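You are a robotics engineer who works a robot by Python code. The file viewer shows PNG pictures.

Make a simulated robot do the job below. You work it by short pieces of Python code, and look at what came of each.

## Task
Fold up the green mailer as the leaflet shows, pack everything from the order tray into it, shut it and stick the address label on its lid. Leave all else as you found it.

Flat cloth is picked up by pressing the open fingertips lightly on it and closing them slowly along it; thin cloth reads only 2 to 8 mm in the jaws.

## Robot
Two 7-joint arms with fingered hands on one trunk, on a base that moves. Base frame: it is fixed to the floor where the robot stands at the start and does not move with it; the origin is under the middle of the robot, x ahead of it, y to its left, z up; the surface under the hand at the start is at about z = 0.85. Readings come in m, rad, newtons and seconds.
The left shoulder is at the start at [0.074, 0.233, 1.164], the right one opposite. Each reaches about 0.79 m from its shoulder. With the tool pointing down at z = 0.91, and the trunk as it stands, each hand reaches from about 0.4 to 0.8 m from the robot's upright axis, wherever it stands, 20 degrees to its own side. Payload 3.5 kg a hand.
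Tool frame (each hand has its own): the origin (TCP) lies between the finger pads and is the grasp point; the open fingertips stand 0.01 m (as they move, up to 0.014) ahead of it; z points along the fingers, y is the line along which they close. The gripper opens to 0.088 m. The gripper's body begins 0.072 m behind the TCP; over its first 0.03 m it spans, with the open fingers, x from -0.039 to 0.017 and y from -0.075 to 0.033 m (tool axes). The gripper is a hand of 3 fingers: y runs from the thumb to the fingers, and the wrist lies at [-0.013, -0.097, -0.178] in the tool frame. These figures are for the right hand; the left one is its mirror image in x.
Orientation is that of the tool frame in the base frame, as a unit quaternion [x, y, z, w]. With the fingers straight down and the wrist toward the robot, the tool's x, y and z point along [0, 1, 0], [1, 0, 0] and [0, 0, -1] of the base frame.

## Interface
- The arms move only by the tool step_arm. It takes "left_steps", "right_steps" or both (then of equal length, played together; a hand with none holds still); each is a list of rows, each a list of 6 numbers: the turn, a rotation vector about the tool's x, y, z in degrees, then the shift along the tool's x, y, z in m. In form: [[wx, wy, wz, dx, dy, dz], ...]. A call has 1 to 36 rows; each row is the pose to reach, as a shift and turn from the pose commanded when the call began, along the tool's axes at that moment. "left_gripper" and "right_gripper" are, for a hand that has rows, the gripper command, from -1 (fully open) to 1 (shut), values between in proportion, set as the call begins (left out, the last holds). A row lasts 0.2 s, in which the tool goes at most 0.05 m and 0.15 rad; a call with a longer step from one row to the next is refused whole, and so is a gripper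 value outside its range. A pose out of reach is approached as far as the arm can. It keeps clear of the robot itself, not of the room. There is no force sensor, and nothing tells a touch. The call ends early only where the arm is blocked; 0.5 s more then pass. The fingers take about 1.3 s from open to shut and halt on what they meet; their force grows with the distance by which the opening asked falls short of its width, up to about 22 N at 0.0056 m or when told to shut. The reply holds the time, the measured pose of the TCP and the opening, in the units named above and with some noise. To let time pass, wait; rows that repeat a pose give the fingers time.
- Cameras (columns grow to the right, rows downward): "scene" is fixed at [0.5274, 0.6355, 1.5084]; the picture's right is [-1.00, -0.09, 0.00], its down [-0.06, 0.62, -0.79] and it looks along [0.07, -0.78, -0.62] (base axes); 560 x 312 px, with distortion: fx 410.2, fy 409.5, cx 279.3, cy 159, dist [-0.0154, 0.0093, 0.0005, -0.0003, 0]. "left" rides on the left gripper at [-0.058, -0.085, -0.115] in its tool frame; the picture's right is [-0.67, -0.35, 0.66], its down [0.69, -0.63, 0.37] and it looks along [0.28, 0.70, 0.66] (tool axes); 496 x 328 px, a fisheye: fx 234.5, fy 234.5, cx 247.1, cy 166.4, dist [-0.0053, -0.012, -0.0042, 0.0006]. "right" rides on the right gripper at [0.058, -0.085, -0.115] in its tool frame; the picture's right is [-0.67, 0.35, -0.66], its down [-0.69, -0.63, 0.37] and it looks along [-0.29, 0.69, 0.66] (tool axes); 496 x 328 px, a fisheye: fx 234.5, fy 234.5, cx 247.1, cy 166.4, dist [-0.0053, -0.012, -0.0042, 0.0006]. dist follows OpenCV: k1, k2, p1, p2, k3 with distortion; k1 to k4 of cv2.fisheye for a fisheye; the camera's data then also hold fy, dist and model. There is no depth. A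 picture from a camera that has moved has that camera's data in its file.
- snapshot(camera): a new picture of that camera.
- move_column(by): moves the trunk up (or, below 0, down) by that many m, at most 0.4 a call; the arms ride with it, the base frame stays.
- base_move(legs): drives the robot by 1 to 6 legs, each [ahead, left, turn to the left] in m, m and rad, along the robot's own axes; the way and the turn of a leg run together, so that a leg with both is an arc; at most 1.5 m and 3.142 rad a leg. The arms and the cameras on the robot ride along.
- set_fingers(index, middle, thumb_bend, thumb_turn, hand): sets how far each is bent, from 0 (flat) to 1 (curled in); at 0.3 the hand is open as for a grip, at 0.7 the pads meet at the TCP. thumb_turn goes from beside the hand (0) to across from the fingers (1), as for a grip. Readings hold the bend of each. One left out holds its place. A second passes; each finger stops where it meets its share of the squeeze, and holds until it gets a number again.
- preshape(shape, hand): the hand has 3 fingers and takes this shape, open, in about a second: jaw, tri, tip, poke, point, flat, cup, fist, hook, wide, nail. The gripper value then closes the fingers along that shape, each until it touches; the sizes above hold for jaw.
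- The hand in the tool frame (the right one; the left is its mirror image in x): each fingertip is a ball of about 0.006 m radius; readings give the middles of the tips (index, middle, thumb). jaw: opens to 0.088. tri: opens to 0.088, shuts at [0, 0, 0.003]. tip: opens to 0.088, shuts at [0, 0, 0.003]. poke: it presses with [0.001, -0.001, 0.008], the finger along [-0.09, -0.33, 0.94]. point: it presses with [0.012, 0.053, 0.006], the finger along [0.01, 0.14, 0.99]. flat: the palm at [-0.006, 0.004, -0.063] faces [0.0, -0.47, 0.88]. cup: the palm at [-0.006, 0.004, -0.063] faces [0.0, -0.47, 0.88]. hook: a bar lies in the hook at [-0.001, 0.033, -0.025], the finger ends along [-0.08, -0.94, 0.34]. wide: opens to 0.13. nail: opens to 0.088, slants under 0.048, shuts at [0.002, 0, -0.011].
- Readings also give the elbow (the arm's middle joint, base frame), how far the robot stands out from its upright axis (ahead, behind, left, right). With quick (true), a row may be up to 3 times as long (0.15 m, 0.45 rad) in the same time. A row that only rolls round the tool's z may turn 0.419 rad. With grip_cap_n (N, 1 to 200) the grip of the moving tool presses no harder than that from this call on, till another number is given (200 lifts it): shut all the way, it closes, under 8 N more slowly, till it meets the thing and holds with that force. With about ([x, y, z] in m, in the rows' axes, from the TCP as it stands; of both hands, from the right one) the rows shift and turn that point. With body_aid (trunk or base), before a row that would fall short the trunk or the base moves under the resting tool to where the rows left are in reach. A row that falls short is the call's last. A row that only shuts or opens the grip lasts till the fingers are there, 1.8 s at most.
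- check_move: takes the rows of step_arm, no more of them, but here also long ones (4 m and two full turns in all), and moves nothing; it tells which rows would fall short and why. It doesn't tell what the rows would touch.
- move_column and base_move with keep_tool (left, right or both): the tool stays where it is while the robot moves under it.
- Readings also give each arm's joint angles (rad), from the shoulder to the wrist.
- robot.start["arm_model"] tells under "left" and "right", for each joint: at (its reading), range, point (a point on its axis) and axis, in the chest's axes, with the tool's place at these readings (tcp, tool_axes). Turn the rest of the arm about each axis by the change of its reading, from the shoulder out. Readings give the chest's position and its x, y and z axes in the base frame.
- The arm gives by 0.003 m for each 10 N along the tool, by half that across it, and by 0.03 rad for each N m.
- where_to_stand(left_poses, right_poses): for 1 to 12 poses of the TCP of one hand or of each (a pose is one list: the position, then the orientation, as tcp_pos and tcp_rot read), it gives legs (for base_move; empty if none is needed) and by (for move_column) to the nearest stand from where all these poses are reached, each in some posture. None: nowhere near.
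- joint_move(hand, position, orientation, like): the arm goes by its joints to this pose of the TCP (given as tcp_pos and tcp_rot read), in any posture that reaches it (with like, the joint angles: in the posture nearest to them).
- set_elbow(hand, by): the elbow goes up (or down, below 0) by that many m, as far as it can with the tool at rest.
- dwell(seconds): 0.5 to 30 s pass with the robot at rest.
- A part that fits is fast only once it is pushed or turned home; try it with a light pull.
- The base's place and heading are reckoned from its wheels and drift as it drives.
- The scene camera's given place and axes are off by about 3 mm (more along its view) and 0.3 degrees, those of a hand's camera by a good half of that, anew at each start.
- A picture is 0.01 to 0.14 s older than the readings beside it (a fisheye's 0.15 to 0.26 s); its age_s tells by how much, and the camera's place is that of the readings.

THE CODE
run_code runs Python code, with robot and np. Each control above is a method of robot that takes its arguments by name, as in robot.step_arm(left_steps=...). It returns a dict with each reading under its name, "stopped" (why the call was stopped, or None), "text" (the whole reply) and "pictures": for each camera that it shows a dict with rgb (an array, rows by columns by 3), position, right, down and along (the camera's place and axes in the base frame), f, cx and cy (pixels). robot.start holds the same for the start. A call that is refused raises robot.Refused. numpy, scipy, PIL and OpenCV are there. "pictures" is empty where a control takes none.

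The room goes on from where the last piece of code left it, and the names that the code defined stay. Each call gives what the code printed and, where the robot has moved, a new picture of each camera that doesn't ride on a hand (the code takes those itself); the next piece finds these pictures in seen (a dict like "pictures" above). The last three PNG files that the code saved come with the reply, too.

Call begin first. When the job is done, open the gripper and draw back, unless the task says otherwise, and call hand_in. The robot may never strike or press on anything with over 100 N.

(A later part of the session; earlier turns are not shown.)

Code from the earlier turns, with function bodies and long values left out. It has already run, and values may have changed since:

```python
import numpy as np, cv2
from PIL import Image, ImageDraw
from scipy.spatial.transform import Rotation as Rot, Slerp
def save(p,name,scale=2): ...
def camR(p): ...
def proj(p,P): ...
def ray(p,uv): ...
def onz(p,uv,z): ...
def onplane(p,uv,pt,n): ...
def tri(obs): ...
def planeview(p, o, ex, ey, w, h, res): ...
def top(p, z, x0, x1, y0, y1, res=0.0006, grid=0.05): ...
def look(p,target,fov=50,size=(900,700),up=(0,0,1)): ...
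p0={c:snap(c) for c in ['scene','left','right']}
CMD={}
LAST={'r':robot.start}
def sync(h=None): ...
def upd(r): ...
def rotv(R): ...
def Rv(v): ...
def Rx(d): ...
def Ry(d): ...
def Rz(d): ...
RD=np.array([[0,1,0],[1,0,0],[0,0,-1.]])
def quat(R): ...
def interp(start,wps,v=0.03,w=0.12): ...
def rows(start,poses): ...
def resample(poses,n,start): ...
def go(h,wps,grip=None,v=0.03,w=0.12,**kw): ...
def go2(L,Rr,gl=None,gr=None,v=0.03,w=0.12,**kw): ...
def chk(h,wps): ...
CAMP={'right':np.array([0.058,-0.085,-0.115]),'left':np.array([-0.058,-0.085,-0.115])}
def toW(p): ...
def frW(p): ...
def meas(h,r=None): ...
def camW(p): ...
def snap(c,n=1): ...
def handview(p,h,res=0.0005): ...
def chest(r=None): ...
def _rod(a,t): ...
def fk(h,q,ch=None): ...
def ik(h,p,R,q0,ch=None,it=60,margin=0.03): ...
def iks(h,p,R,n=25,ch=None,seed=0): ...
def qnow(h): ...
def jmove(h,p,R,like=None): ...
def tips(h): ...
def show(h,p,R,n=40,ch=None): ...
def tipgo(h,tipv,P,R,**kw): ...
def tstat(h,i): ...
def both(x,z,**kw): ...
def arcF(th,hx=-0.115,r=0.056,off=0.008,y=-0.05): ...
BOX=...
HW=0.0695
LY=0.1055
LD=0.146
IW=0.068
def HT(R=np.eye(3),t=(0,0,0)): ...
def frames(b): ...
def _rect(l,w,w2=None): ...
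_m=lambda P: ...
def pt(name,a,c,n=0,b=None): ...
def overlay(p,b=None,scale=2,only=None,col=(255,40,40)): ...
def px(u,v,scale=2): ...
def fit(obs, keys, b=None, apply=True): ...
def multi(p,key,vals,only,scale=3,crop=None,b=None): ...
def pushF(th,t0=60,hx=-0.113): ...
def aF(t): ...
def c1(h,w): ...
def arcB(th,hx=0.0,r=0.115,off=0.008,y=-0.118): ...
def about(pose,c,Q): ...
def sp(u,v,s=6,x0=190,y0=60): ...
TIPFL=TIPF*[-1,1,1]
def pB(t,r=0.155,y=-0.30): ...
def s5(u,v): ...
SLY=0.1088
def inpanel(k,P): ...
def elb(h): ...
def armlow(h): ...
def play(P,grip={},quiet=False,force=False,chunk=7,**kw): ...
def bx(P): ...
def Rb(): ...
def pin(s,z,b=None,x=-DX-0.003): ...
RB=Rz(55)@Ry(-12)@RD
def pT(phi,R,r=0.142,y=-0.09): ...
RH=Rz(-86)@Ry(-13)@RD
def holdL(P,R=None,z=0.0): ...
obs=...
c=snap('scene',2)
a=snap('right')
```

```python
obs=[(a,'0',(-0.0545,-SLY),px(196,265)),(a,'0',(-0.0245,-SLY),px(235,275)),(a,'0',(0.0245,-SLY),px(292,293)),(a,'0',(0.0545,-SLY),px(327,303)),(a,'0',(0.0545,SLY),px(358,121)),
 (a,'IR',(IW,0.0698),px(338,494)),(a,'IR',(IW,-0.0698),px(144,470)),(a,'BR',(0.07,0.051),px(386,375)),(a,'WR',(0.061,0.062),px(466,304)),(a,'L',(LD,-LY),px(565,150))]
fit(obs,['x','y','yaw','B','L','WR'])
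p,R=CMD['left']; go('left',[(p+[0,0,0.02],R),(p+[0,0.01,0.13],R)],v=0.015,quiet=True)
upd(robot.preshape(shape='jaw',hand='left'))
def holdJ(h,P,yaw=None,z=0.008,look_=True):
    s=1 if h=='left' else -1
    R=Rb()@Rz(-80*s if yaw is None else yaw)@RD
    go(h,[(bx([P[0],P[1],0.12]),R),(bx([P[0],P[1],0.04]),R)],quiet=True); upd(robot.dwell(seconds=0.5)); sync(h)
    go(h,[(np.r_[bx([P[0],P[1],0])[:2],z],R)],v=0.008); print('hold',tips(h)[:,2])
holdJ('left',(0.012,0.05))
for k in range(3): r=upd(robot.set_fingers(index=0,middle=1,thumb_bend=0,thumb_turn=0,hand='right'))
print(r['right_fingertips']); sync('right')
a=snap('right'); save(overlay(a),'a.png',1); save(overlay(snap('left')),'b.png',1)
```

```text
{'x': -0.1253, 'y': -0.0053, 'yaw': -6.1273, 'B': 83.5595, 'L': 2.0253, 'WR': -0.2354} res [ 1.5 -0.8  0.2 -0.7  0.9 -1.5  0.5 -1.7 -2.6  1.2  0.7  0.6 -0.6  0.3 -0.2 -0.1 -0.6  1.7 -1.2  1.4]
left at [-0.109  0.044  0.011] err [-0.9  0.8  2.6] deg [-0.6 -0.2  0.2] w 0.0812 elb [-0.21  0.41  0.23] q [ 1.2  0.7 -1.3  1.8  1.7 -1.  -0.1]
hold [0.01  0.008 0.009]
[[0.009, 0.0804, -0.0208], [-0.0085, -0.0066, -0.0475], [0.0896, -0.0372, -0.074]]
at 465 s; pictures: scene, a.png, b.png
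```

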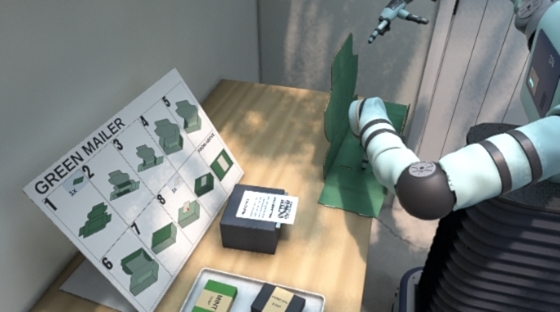

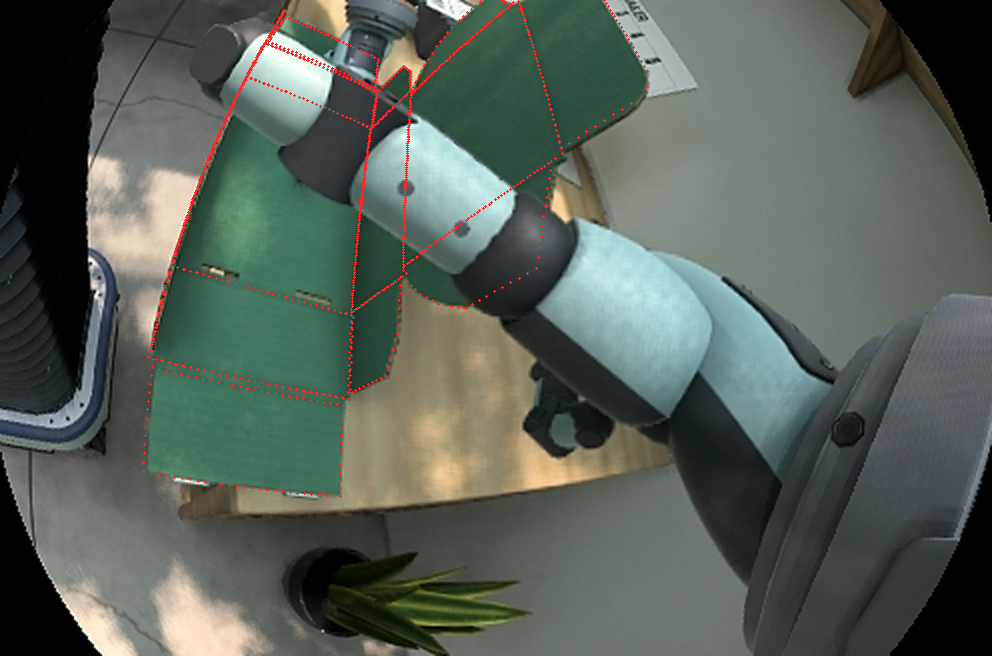

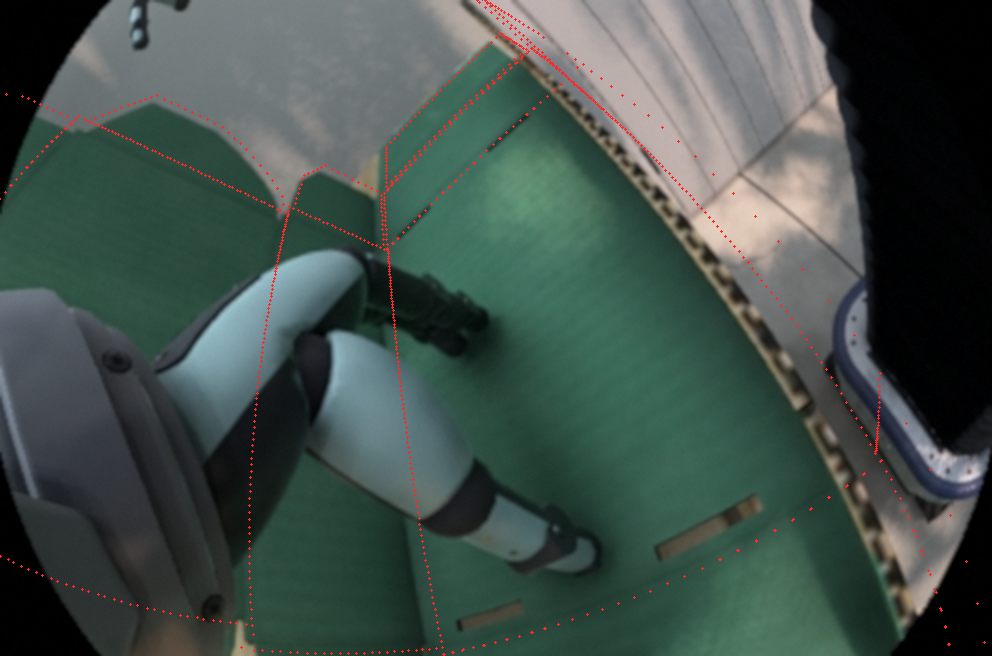

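```python
for h,obsd in [('right',[(502,321),(522,346),(388,565)]),('left',[(478,321),(455,344),(585,555)])]:
    p=p0[h]; r=robot.start
    t=np.array(r[h+'_tcp_pos']); R=Rot.from_quat(r[h+'_tcp_rot']).as_matrix()
    nomi=np.array([[0.005,0.049,0.002],[-0.009,0.05,0.003],[0,-0.05,0.001]])*([1,1,1] if h=='right' else [-1,1,1])
    q=dict(p); q['position']=t+R@CAMP[h]
    print(h,((proj(q,t+nomi@R.T)+0.5)*2-0.5).round(0),obsd)
im=[]
for h in ['right','left']:
    r=robot.start; p=p0[h]; t=np.array(r[h+'_tcp_pos']); R=Rot.from_quat(r[h+'_tcp_rot']).as_matrix()
    nomi=np.array([[0.005,0.049,0.002],[-0.009,0.05,0.003],[0,-0.05,0.001]])*([1,1,1] if h=='right' else [-1,1,1])
    q=dict(p); q['position']=t+R@CAMP[h]
    I=np.ascontiguousarray(np.array(Image.fromarray(p['rgb']).resize((496*5,328*5),Image.LANCZOS)))
    for P in t+nomi@R.T:
        u=(proj(q,P)[0]+0.5)*5-0.5; cv2.circle(I,(int(u[0]),int(u[1])),int(5*234.5*0.006/np.linalg.norm(P-q['position'])),(255,0,0),1)
    im.append(I[700:1550,850:1650])
save(np.hstack(im),'a.png',1)
```

```text
right [[509. 320.]
 [530. 343.]
 [404. 552.]] [(502, 321), (522, 346), (388, 565)]
left [[480. 320.]
 [459. 344.]
 [585. 552.]] [(478, 321), (455, 344), (585, 555)]
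at 465 s; pictures: a.png
```

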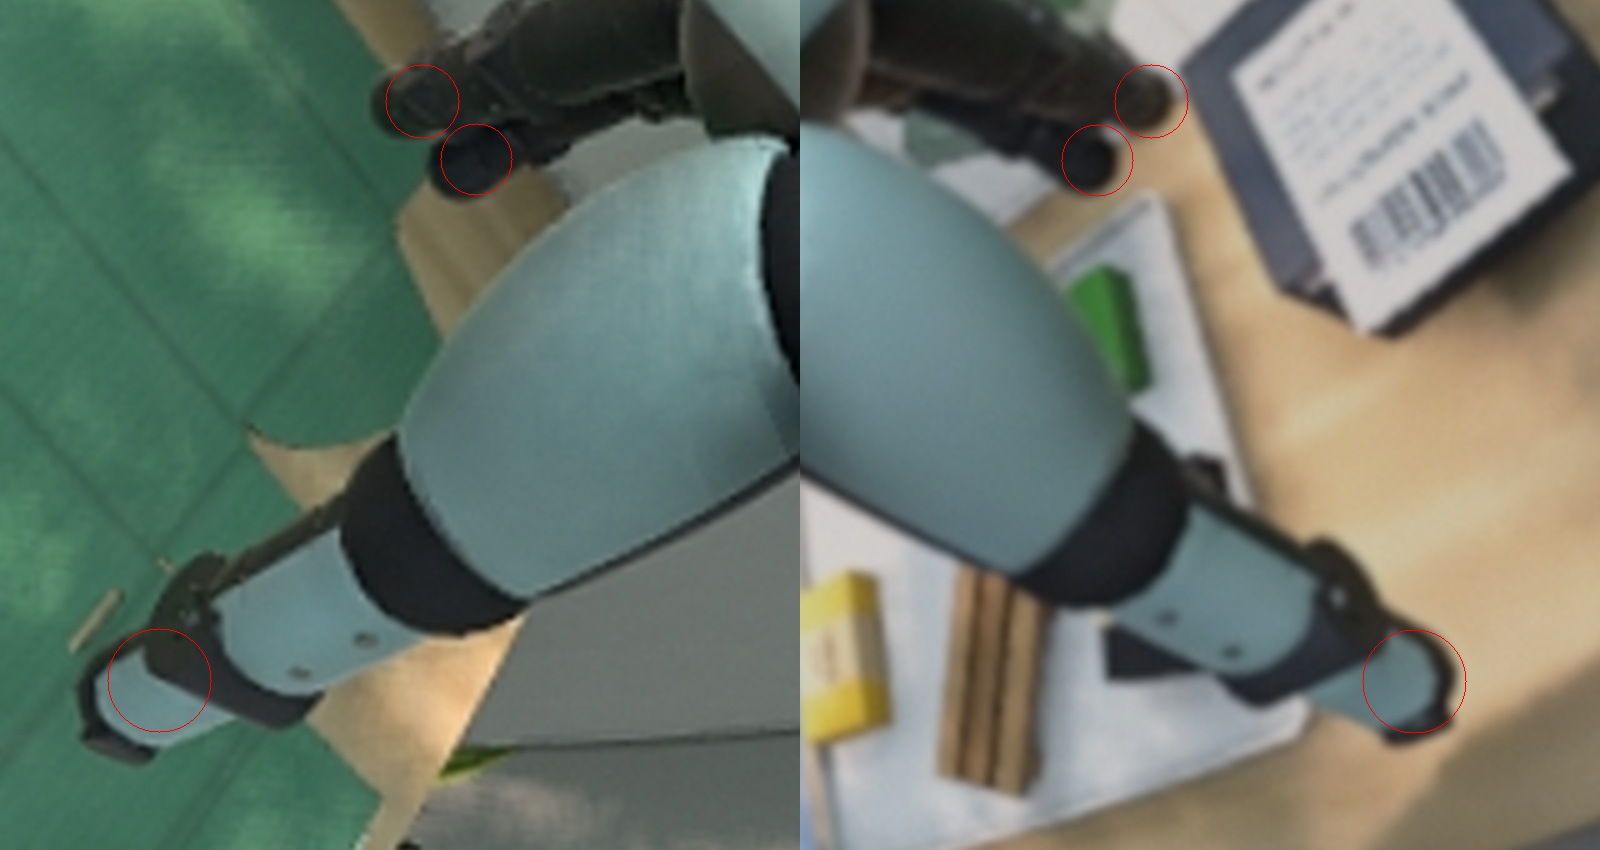

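```python
_snap=snap
def snap(c,n=1):
    p=_snap(c,n)
    if c=='right': p['position']=p['position']+0.0022*p['right']-0.0006*p['down']+0.002*p['along']
    if c=='left': p['position']=p['position']+0.0013*p['right']
    return p
BOX['x']+=0.0035
IX={'right':np.array([0.0095,0.081,-0.021]),'left':np.array([-0.0095,0.081,-0.021])}
def earP(k,al,R,h,r=0.054,c=0.036,n=-0.008):
    bb=dict(BOX); bb[k]=al; sg=1 if k in('FL','BR') else -1
    return (pt(k,r,sg*c,n,bb)-R@IX[h],R)
RE=Rb()@Rz(76)@RD
W=[(bx([0.095,-0.23,0.13])-RE@IX['right'],RE),(bx([0.10,-0.21,0.04])-RE@IX['right'],RE)]
print(c1('right',W+[earP('BR',al,RE,'right') for al in range(-15,140,15)]))
go('right',W); upd(robot.dwell(seconds=0.5)); sync('right')
go('right',[earP('BR',al,RE,'right') for al in range(-15,91,15)],v=0.01)
BOX['BR']=90
save(overlay(snap('right')),'a.png',1); save(overlay(snap('left')),'b.png',1)
```

```text
every row is in reach
right at [-0.064 -0.306  0.022] err [ 0.  -2.   1.8] deg [ 0.1 -0.1 -0.1] w 0.1375 elb [-0.37 -0.46  0.24] q [ 0.6  1.2 -0.6  1.5  2.2 -1.3 -0.7]
right at [-0.124 -0.207  0.021] err [ 4.   0.9 -0.6] deg [ 0.1 -0.1 -0.1] w 0.1326 elb [-0.38 -0.47  0.24] q [ 0.5  1.3 -0.6  2.   1.9 -1.1 -0.4]
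at 477 s; pictures: scene, a.png, b.png
```

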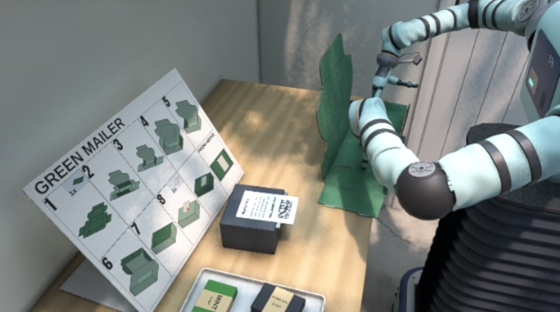

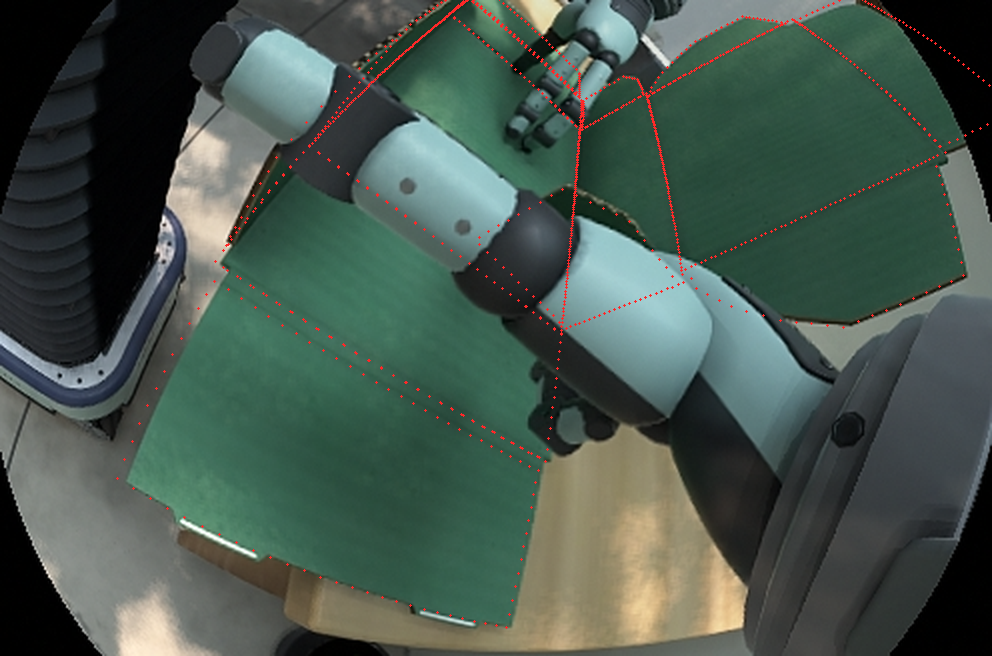

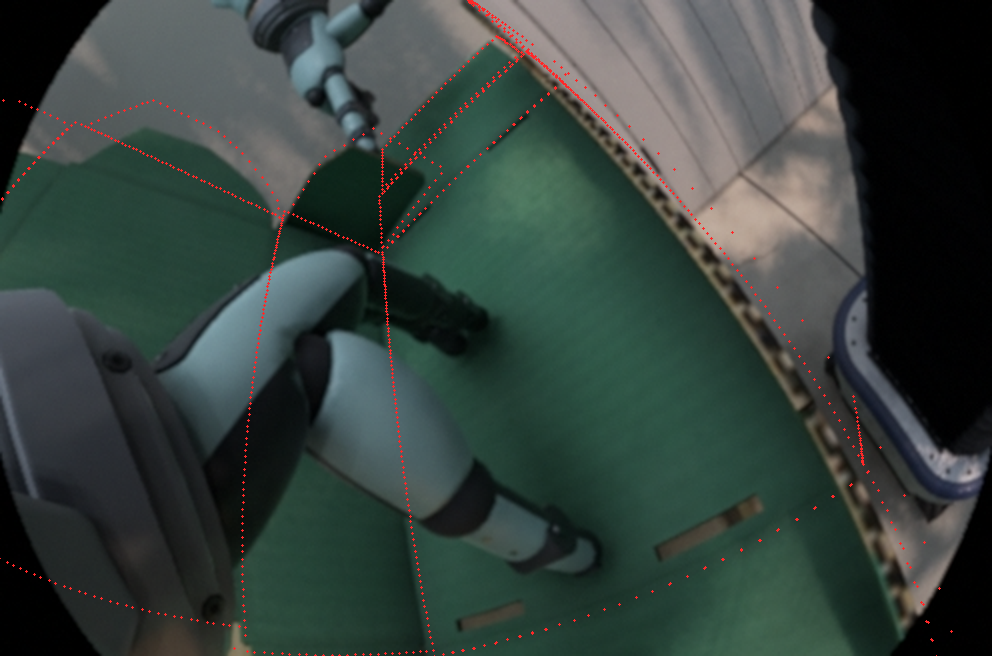

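```python
a=snap('right'); b=snap('left')
fit([(a,'BR',(0.07,0.051),px(570,185)),(b,'BR',(0.07,0.004),px(425,180))],['BR','B'],apply=False)
go('right',[earP('BR',al,RE,'right') for al in [100,110,120,128]],v=0.008)
a=snap('right'); b=snap('left')
save(multi(a,'BR',[120,130,140,150],['BR'],2),'a.png',1); save(multi(b,'BR',[120,130,140,150],['BR'],4,(80,20,300,180)),'b.png',1)
```

```text
{'BR': 96.2375, 'B': 80.5272} res [ 2.5 -2.5  6.4 -4.2]
right at [-0.115 -0.174  0.019] err [ 2.7  0.2 -1.6] deg [ 0.2 -0.   0.1] w 0.1434 elb [-0.36 -0.45  0.22] q [ 0.6  1.2 -0.7  2.   1.8 -1.1 -0.2]
at 484 s; pictures: scene, a.png, b.png
```

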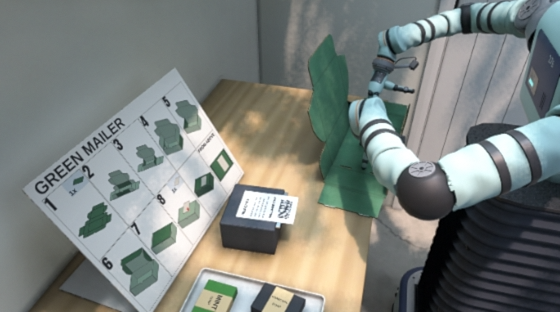

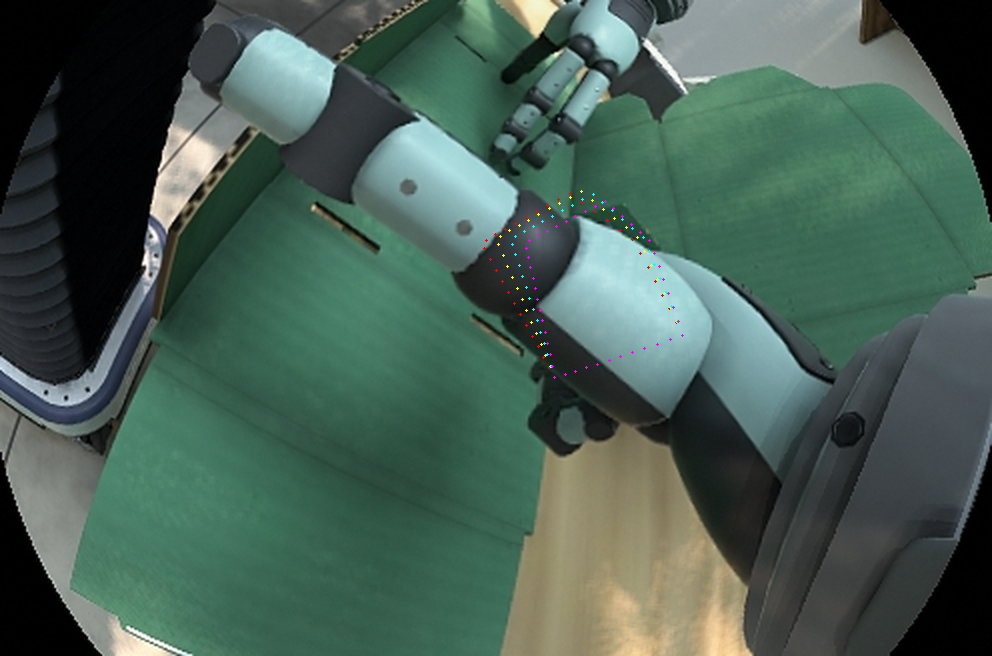

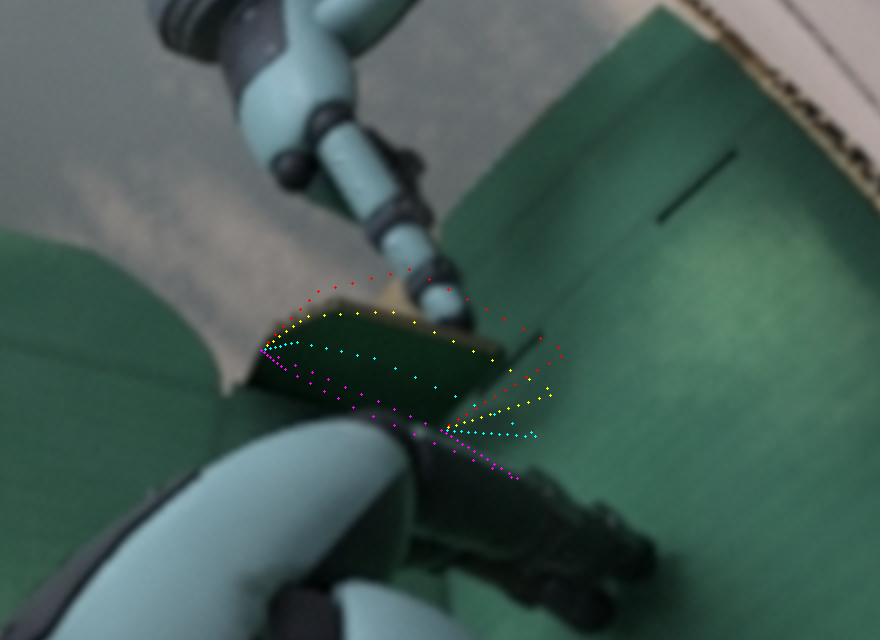

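```python
bb=dict(BOX); bb['BR']=125
fit([(b,'BR',(0.07,0.051),sp(335,298,4,80,20)),(b,'BR',(0.07,0.004),sp(503,350,4,80,20)),(b,'B',(HW,-LY),sp(228,395,4,80,20))],['BR','B'],b=bb)
print(np.linalg.inv(frames(bb)['BR'])@np.r_[tips('right')[0],1], LAST['r']['right_fingertips'][0])
save(overlay(b,bb,4,['0','B','BR','L','WR'])[80:720,320:1200],'b.png',1)
```

```text
{'BR': 122.9455, 'B': 70.2042} res [-0.3  1.   2.5 -0.7  1.5  2.1]
[ 0.054  0.033 -0.     1.   ] [0.0012, 0.0848, -0.0272]
at 484 s; pictures: b.png
```

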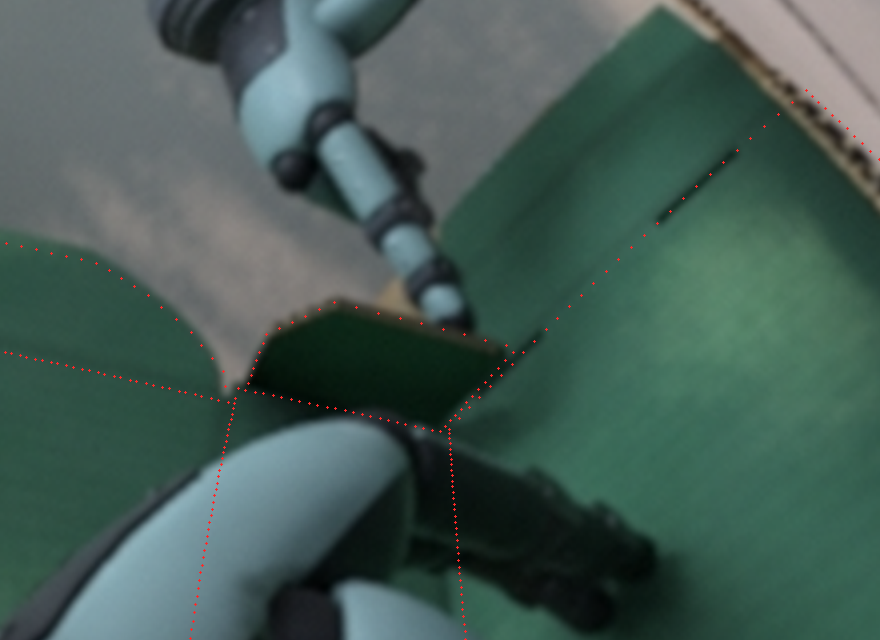

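```python
Bs=BOX['B']; BOX['B']=72
go('right',[earP('BR',al,RE,'right',r=0.05,c=0.032,n=-0.005) for al in [124,130,136]],v=0.005)
b=snap('left'); print(LAST['r']['right_fingertips'][0])
save(multi(b,'BR',[120,130,140,150],['BR'],4,(80,20,300,180)),'b.png',1)
go('right',[earP('BR',al,RE,'right',r=0.05) for al in [125,110]],v=0.008,quiet=True)
BOX['B']=Bs
go('right',[earP('BR',al,RE,'right',r=0.05) for al in [95,80,65]],v=0.008,quiet=True)
p,R=CMD['right']; go('right',[(p+[-0.01,-0.03,0.02],R),(p+[-0.02,-0.03,0.10],R)])
b=snap('left'); a=snap('right')
save(multi(b,'BR',[80,90,100,110],['BR'],4,(80,20,300,180)),'c.png',1); save(multi(a,'BR',[80,90,100,110],['BR','B'],2),'a.png',1)
```

```text
right at [-0.098 -0.166  0.023] err [2.3 4.  1. ] deg [ 1.  -0.6  0.9] w 0.1361 elb [-0.34 -0.44  0.22] q [ 0.7  1.1 -0.7  1.9  1.8 -1.1 -0.3]
[0.0136, 0.0806, -0.0212]
right at [-0.134 -0.263  0.121] err [ 4.  -2.8  0.8] deg [ 0.1 -0.1 -0.1] w 0.1381 elb [-0.41 -0.49  0.32] q [ 0.5  1.6 -0.4  2.   2.3 -1.2 -0.5]
at 495 s; pictures: scene, b.png, c.png, a.png
```

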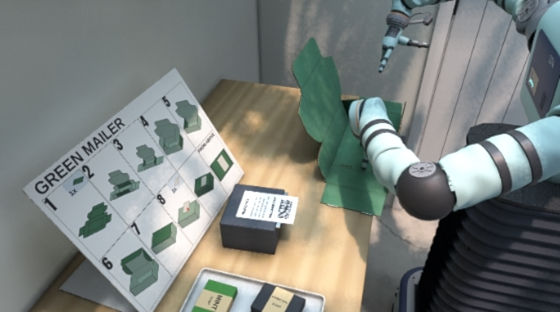

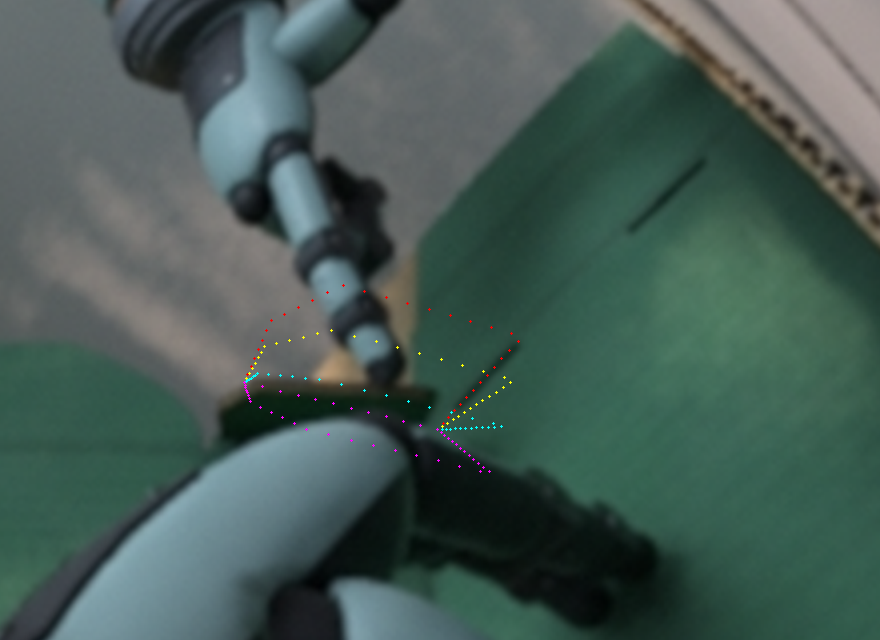

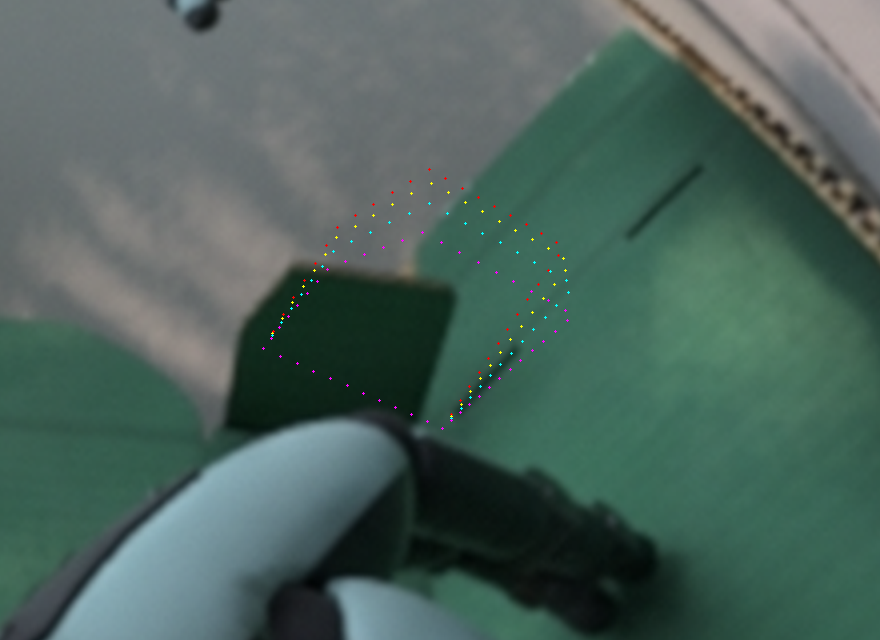

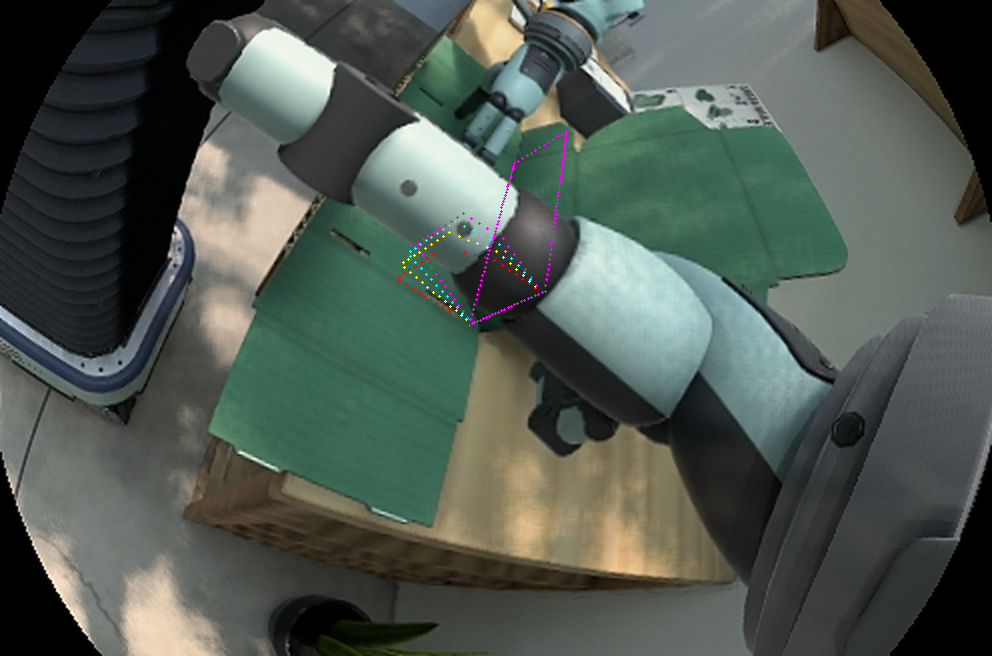

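```python
upd(robot.preshape(shape='jaw',hand='right'))
go('right',[(np.array([-0.11,-0.21,0.17]),Rz(55)@Ry(8)@RD)]); upd(robot.dwell(seconds=0.5))
a=snap('right',2); b=snap('left',2); save(a,'a.png',3); save(b,'b.png',2)
```

```text
right at [-0.104 -0.211  0.169] err [ 6.  -0.9 -1.3] deg [-0.2 -0.2 -0.1] w 0.0861 elb [-0.35 -0.47  0.33] q [ 1.   1.4 -0.7  2.1  2.1 -1.4  0.3]
at 497 s; pictures: scene, a.png, b.png
```

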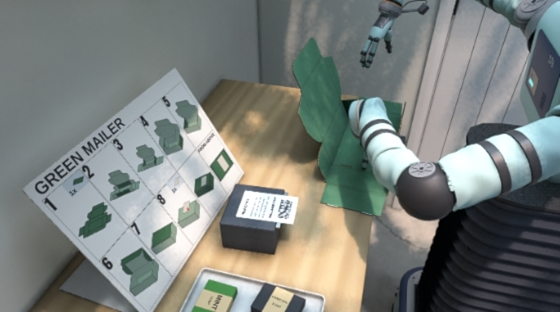

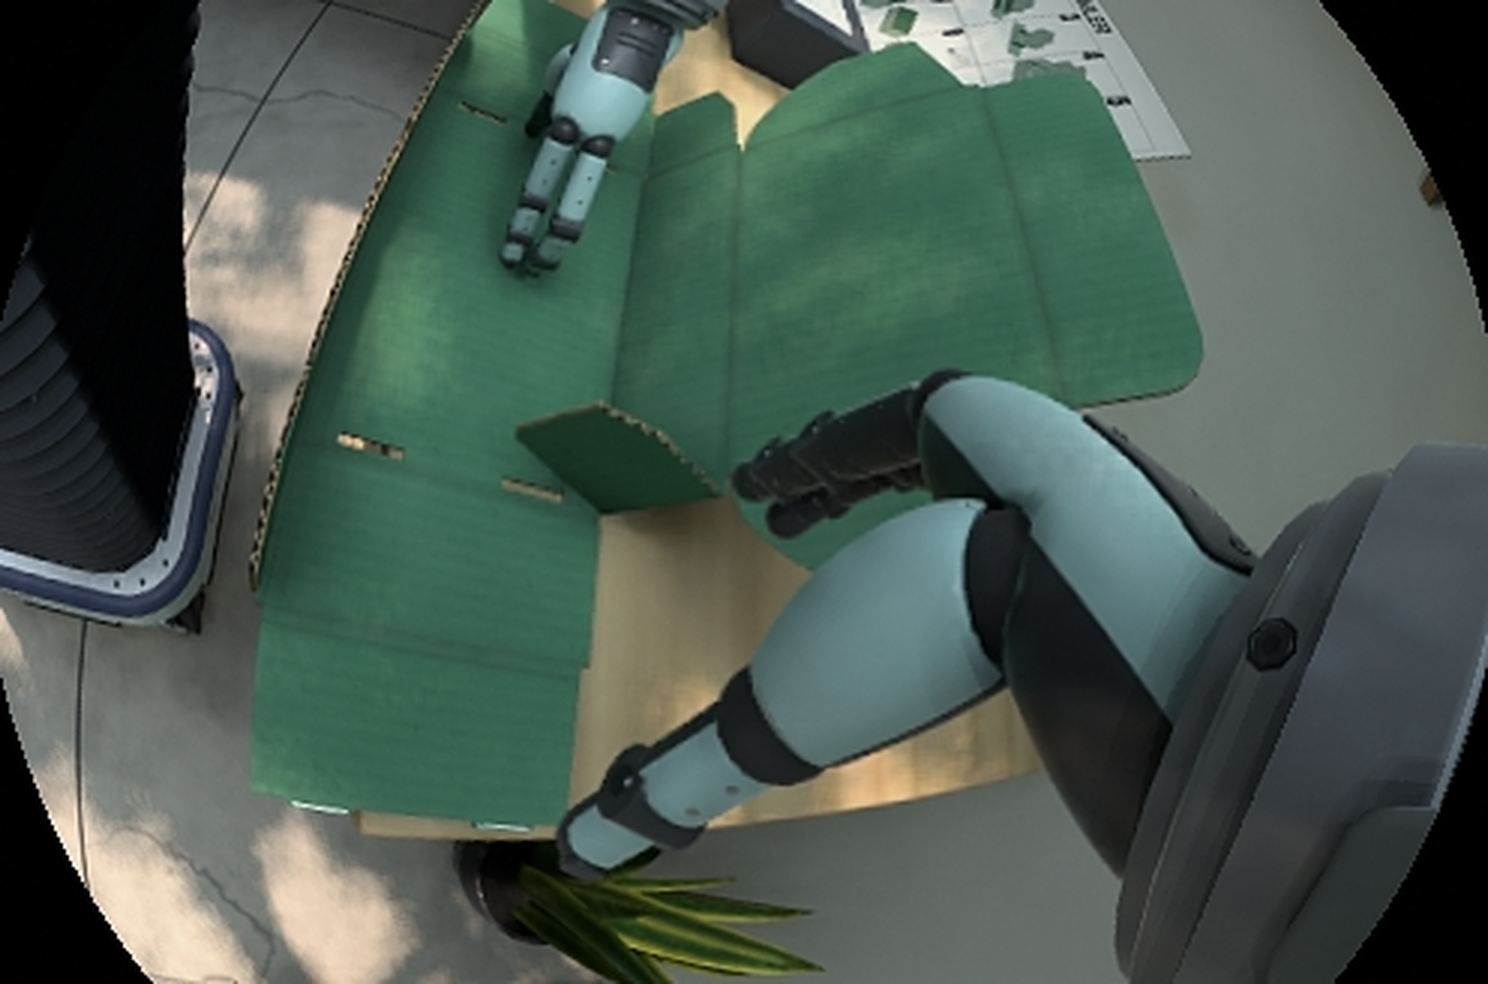

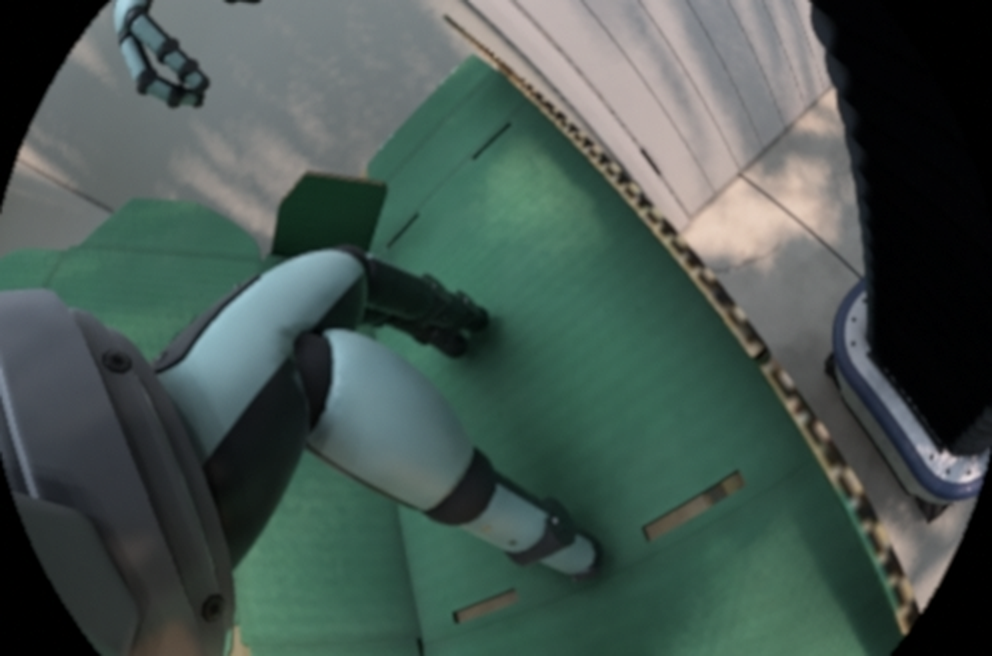

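```python
p3=lambda u,v: px(u,v,3)
obs=[(a,'0',(-0.0545,-SLY),p3(339,437)),(a,'0',(-0.0245,-SLY),p3(404,455)),(a,'0',(0.0245,-SLY),p3(502,484)),(a,'0',(0.0545,-SLY),p3(563,498)),(a,'0',(-0.0545,SLY),p3(461,104)),(a,'0',(-0.0245,SLY),p3(505,121)),
 (a,'IR',(IW,0.0698),p3(566,820)),(a,'IR',(IW,-0.0698),p3(250,792)),(a,'BR',(0.07,0.051),p3(601,405)),(a,'BR',(0.07,0.005),p3(516,432)),(a,'L',(LD,LY),p3(978,88)),(a,'B',(HW,LY),p3(743,150)),(a,'FR',(0.07,-0.051),p3(252,575))]
fit(obs,['x','y','yaw','B','L','BR','F'])
save(overlay(a,scale=3),'a.png',1)
```

```text
{'x': -0.1165, 'y': -0.0114, 'yaw': -3.6523, 'B': 64.5831, 'L': -2.1976, 'BR': 101.1299, 'F': 91.0928} res [ 0.1 -0.7 -0.3 -0.8  0.9 -1.4  0.3 -0.8 -0.8  0.5 -0.7  0.6  1.4  2.9 -0.8  0.8  0.1  0.3 -0.3 -0.4  1.3 -0.4 -0.5  0.3  0.2 -0.8]
at 497 s; pictures: a.png
```

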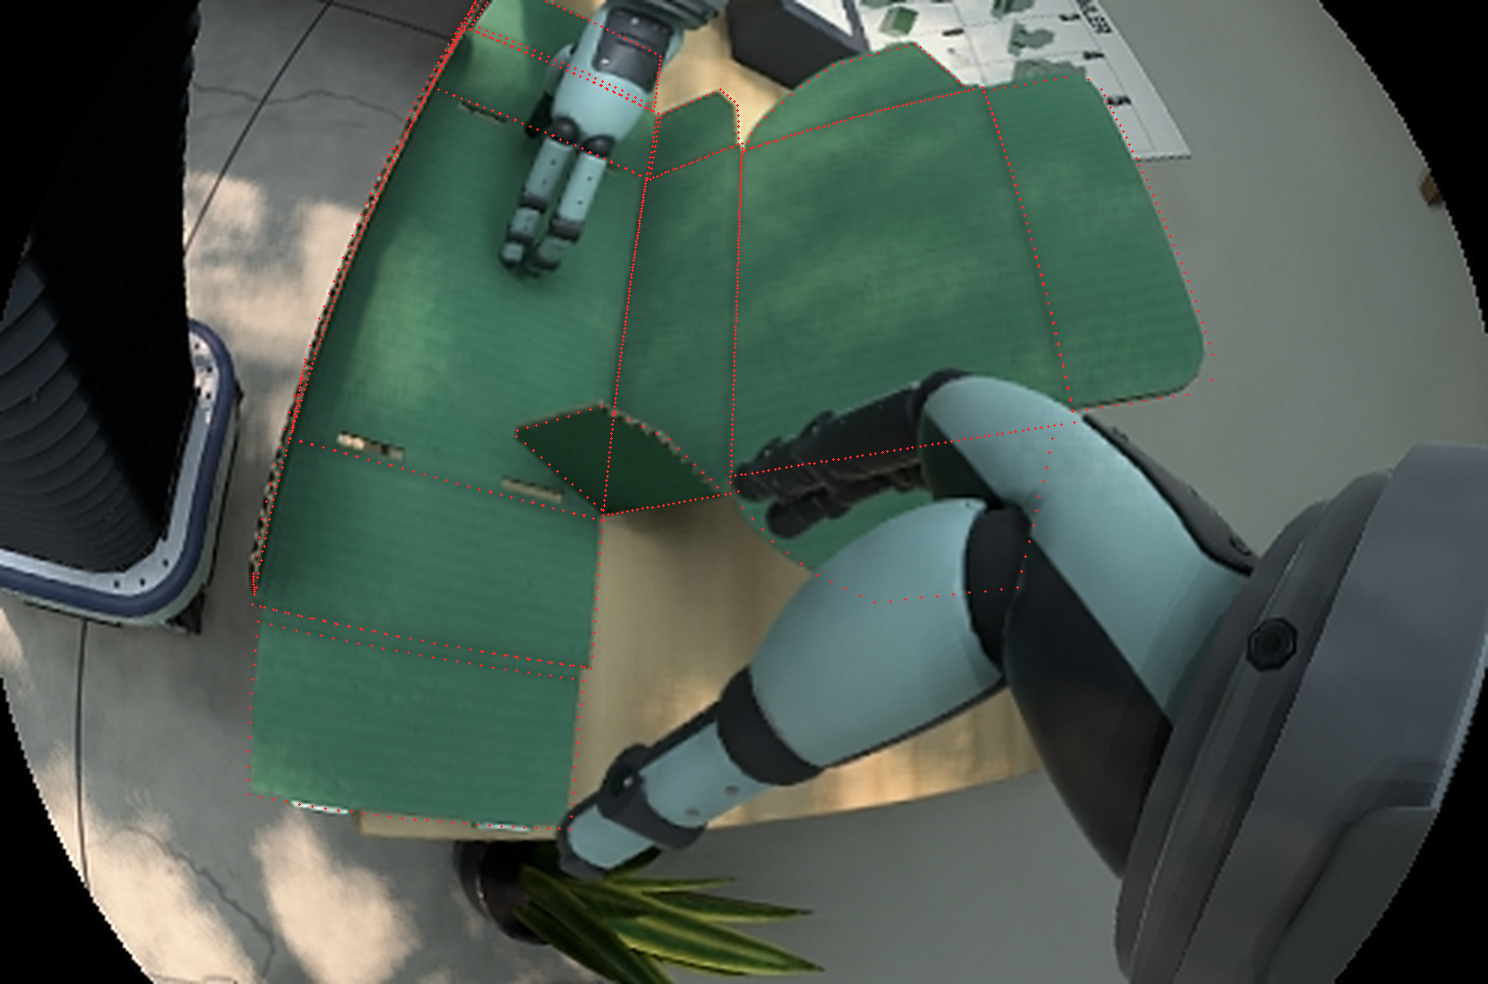

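```python
go('right',[(np.array([-0.09,-0.29,0.15]),Rz(55)@RD)],quiet=True)
upd(robot.preshape(shape='flat',hand='right')); upd(robot.set_fingers(index=0,middle=0,hand='right')); sync('right')
RB=Rb()@Rz(60)@Ry(-12)@RD
go('right',[pT(50,RB,r=0.125,y=-0.22)]); upd(robot.dwell(seconds=0.5)); sync('right')
go('right',[pT(50,RB,r=0.125)]+[pT(t,RB,r=0.125) for t in [60,70,80,86,92]],v=0.01)
BOX['B']=92
a=snap('right'); save(overlay(a),'a.png',1)
go('right',[pT(t,RB,r=0.125) for t in [85,75,65,55]],v=0.01)
a=snap('right'); save(multi(a,'B',[65,75,85],['B','BR','L'],2),'b.png',1)
```

```text
right at [ 0.033 -0.288  0.046] err [ 0.5  2.4 -2.8] deg [0.4 0.3 0.4] w 0.0303 elb [-0.31 -0.42  0.22] q [ 0.7  1.  -0.5  1.2  2.2 -1.2 -0.7]
right at [-0.041 -0.156  0.079] err [ 3.1 -0.6  1.4] deg [ 0.2  0.3 -0.3] w 0.0295 elb [-0.34 -0.45  0.24] q [ 0.7  1.2 -0.7  1.9  1.8 -0.9 -0.1]
right at [ 0.034 -0.161  0.057] err [ 2.3 -0.6  1.8] deg [-0.2 -0.2 -0.2] w 0.03 elb [-0.29 -0.4   0.21] q [ 0.8  1.  -0.7  1.5  1.9 -1.  -0.3]
at 512 s; pictures: scene, a.png, b.png
```

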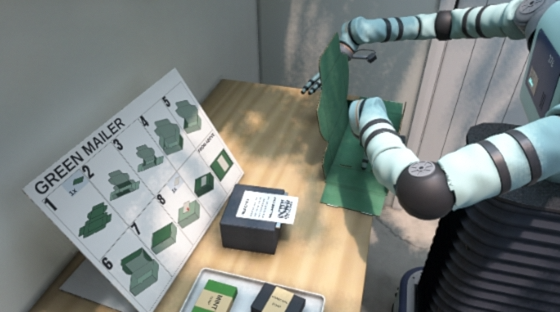

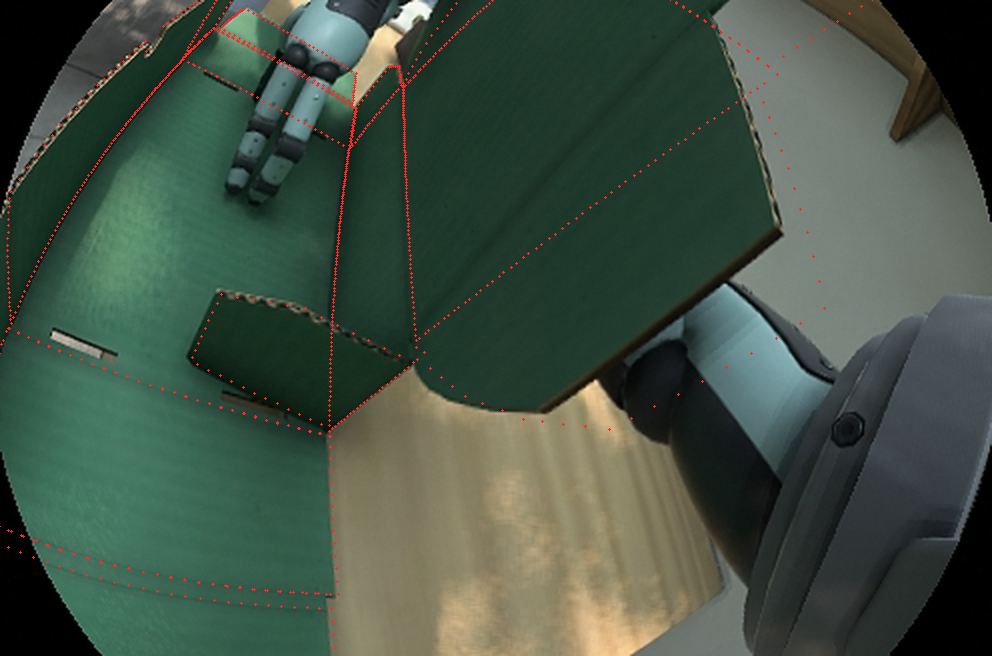

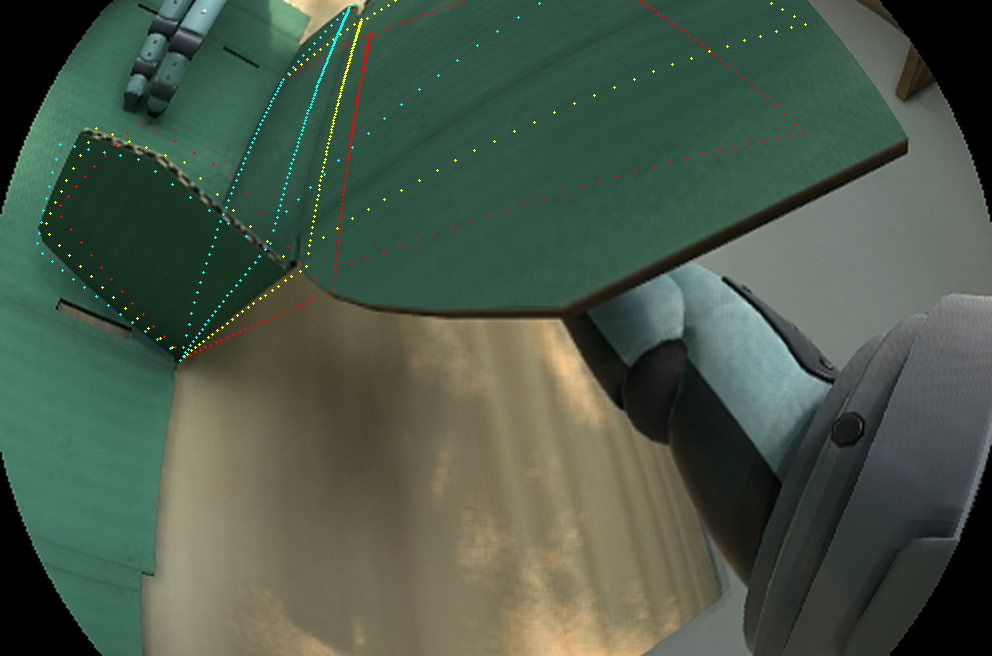

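```python
BOX.update(B=78,L=1)
go('right',[pT(55,RB,r=0.125,y=-0.23),(np.array([-0.1,-0.27,0.13]),Rz(65)@RD)],quiet=True)
r=upd(robot.preshape(shape='point',hand='right')); print(r['right_fingertips']); sync('right')
PT={'right':np.array([0.011,0.054,-0.001]),'left':np.array([-0.011,0.054,-0.001])}
def earQ(k,al,R,h,r=0.054,c=0.036,n=-0.008,tv=None):
    bb=dict(BOX); bb[k]=al; sg=1 if k in('FL','BR') else -1
    return (pt(k,r,sg*c,n,bb)-R@(PT[h] if tv is None else tv),R)
RE=Rb()@Rz(70)@RD
s0=earQ('BR',112,RE,'right',r=0.052,c=0.03,n=0.008)
go('right',[(s0[0]+[-0.01,0,0.07],RE)]); upd(robot.dwell(seconds=0.5)); sync('right')
go('right',[s0],v=0.012)
save(overlay(snap('right')),'a.png',1); save(overlay(snap('left')),'b.png',1)
```

```text
[[0.0126, 0.0575, -0.0016], [-0.0074, -0.0067, -0.0433], [0.0154, 0.0287, -0.0234]]
right at [-0.108 -0.155  0.108] err [-2.3 -0.8 -0.9] deg [-0.2  0.4  0.3] w 0.0001 elb [-0.34 -0.46  0.28] q [ 0.8  1.3 -0.7  2.1  1.9 -1.2  0. ]
right at [-0.095 -0.154  0.038] err [ 0.9 -0.2 -0.8] deg [ 0.2 -0.1  0.3] w 0.0001 elb [-0.34 -0.45  0.23] q [ 0.7  1.2 -0.8  2.   1.8 -1.1 -0.1]
at 523 s; pictures: scene, a.png, b.png
```

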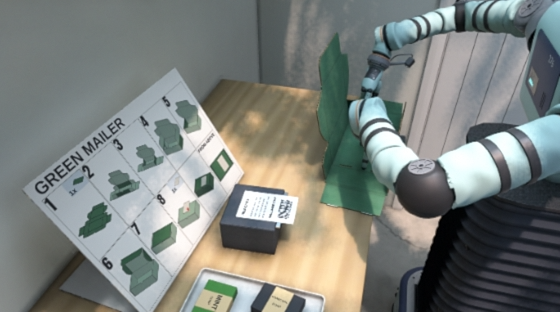

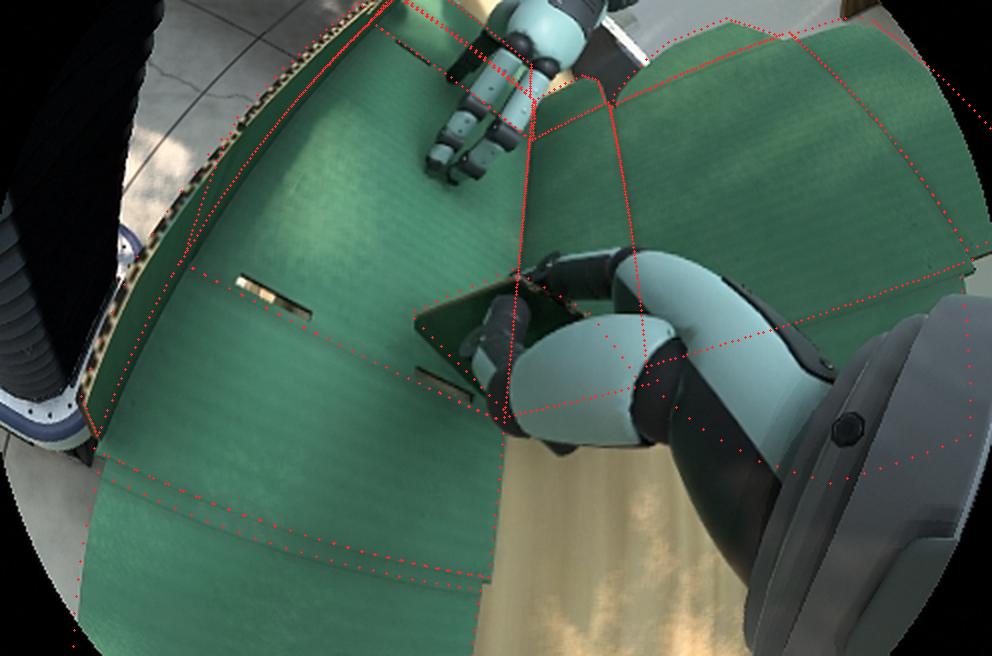

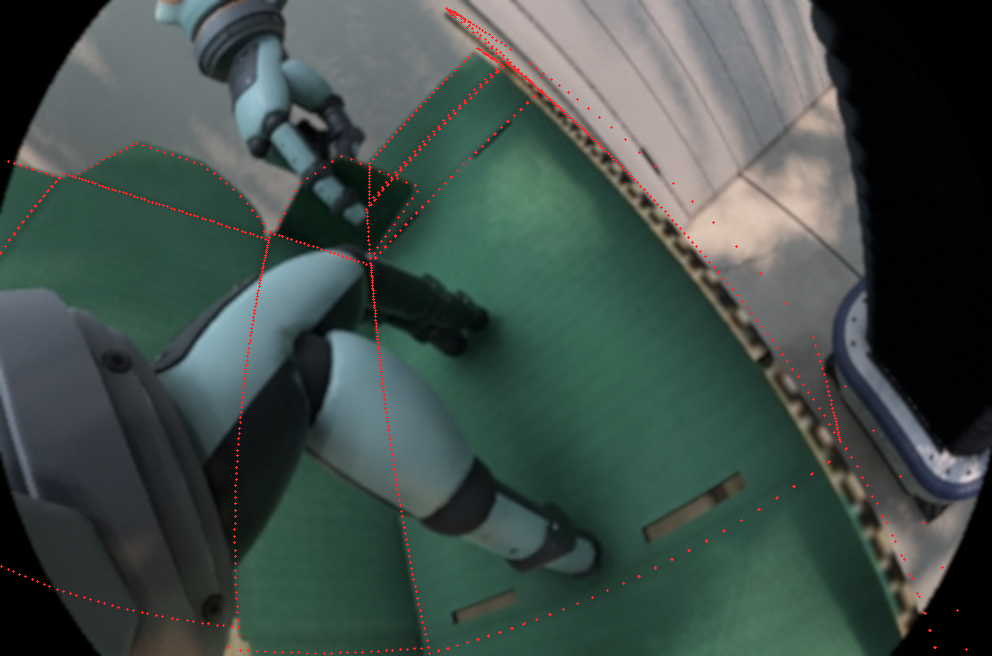

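```python
go('right',[earQ('BR',al,RE,'right',r=0.052,c=0.03,n=0.008) for al in range(100,-21,-12)],v=0.008)
b=snap('left'); save(multi(b,'BR',[-20,0,20],['BR','B'],4,(80,20,300,180)),'b.png',1)
go('right',[earQ('BR',al,RE,'right',r=0.052,c=0.03,n=0.008) for al in [0,20,35]],v=0.008,quiet=True)
p,R=CMD['right']; go('right',[(p+[-0.02,-0.02,0.09],R)])
a=snap('right'); save(multi(a,'BR',[-20,0,20],['BR','B'],2),'a.png',1)
```

```text
right at [-0.045 -0.237  0.026] err [ 1.9 -0.9 -1.5] deg [ 0.3 -0.   0.1] w 0.0806 elb [-0.34 -0.45  0.23] q [ 0.7  1.2 -0.7  1.6  2.  -1.2 -0.5]
right at [-0.111 -0.242  0.126] err [ 0.2 -2.5 -1.2] deg [ 0.2 -0.  -0.2] w 0.0806 elb [-0.39 -0.48  0.31] q [ 0.7  1.5 -0.5  2.   2.2 -1.2 -0.3]
at 533 s; pictures: scene, b.png, a.png
```

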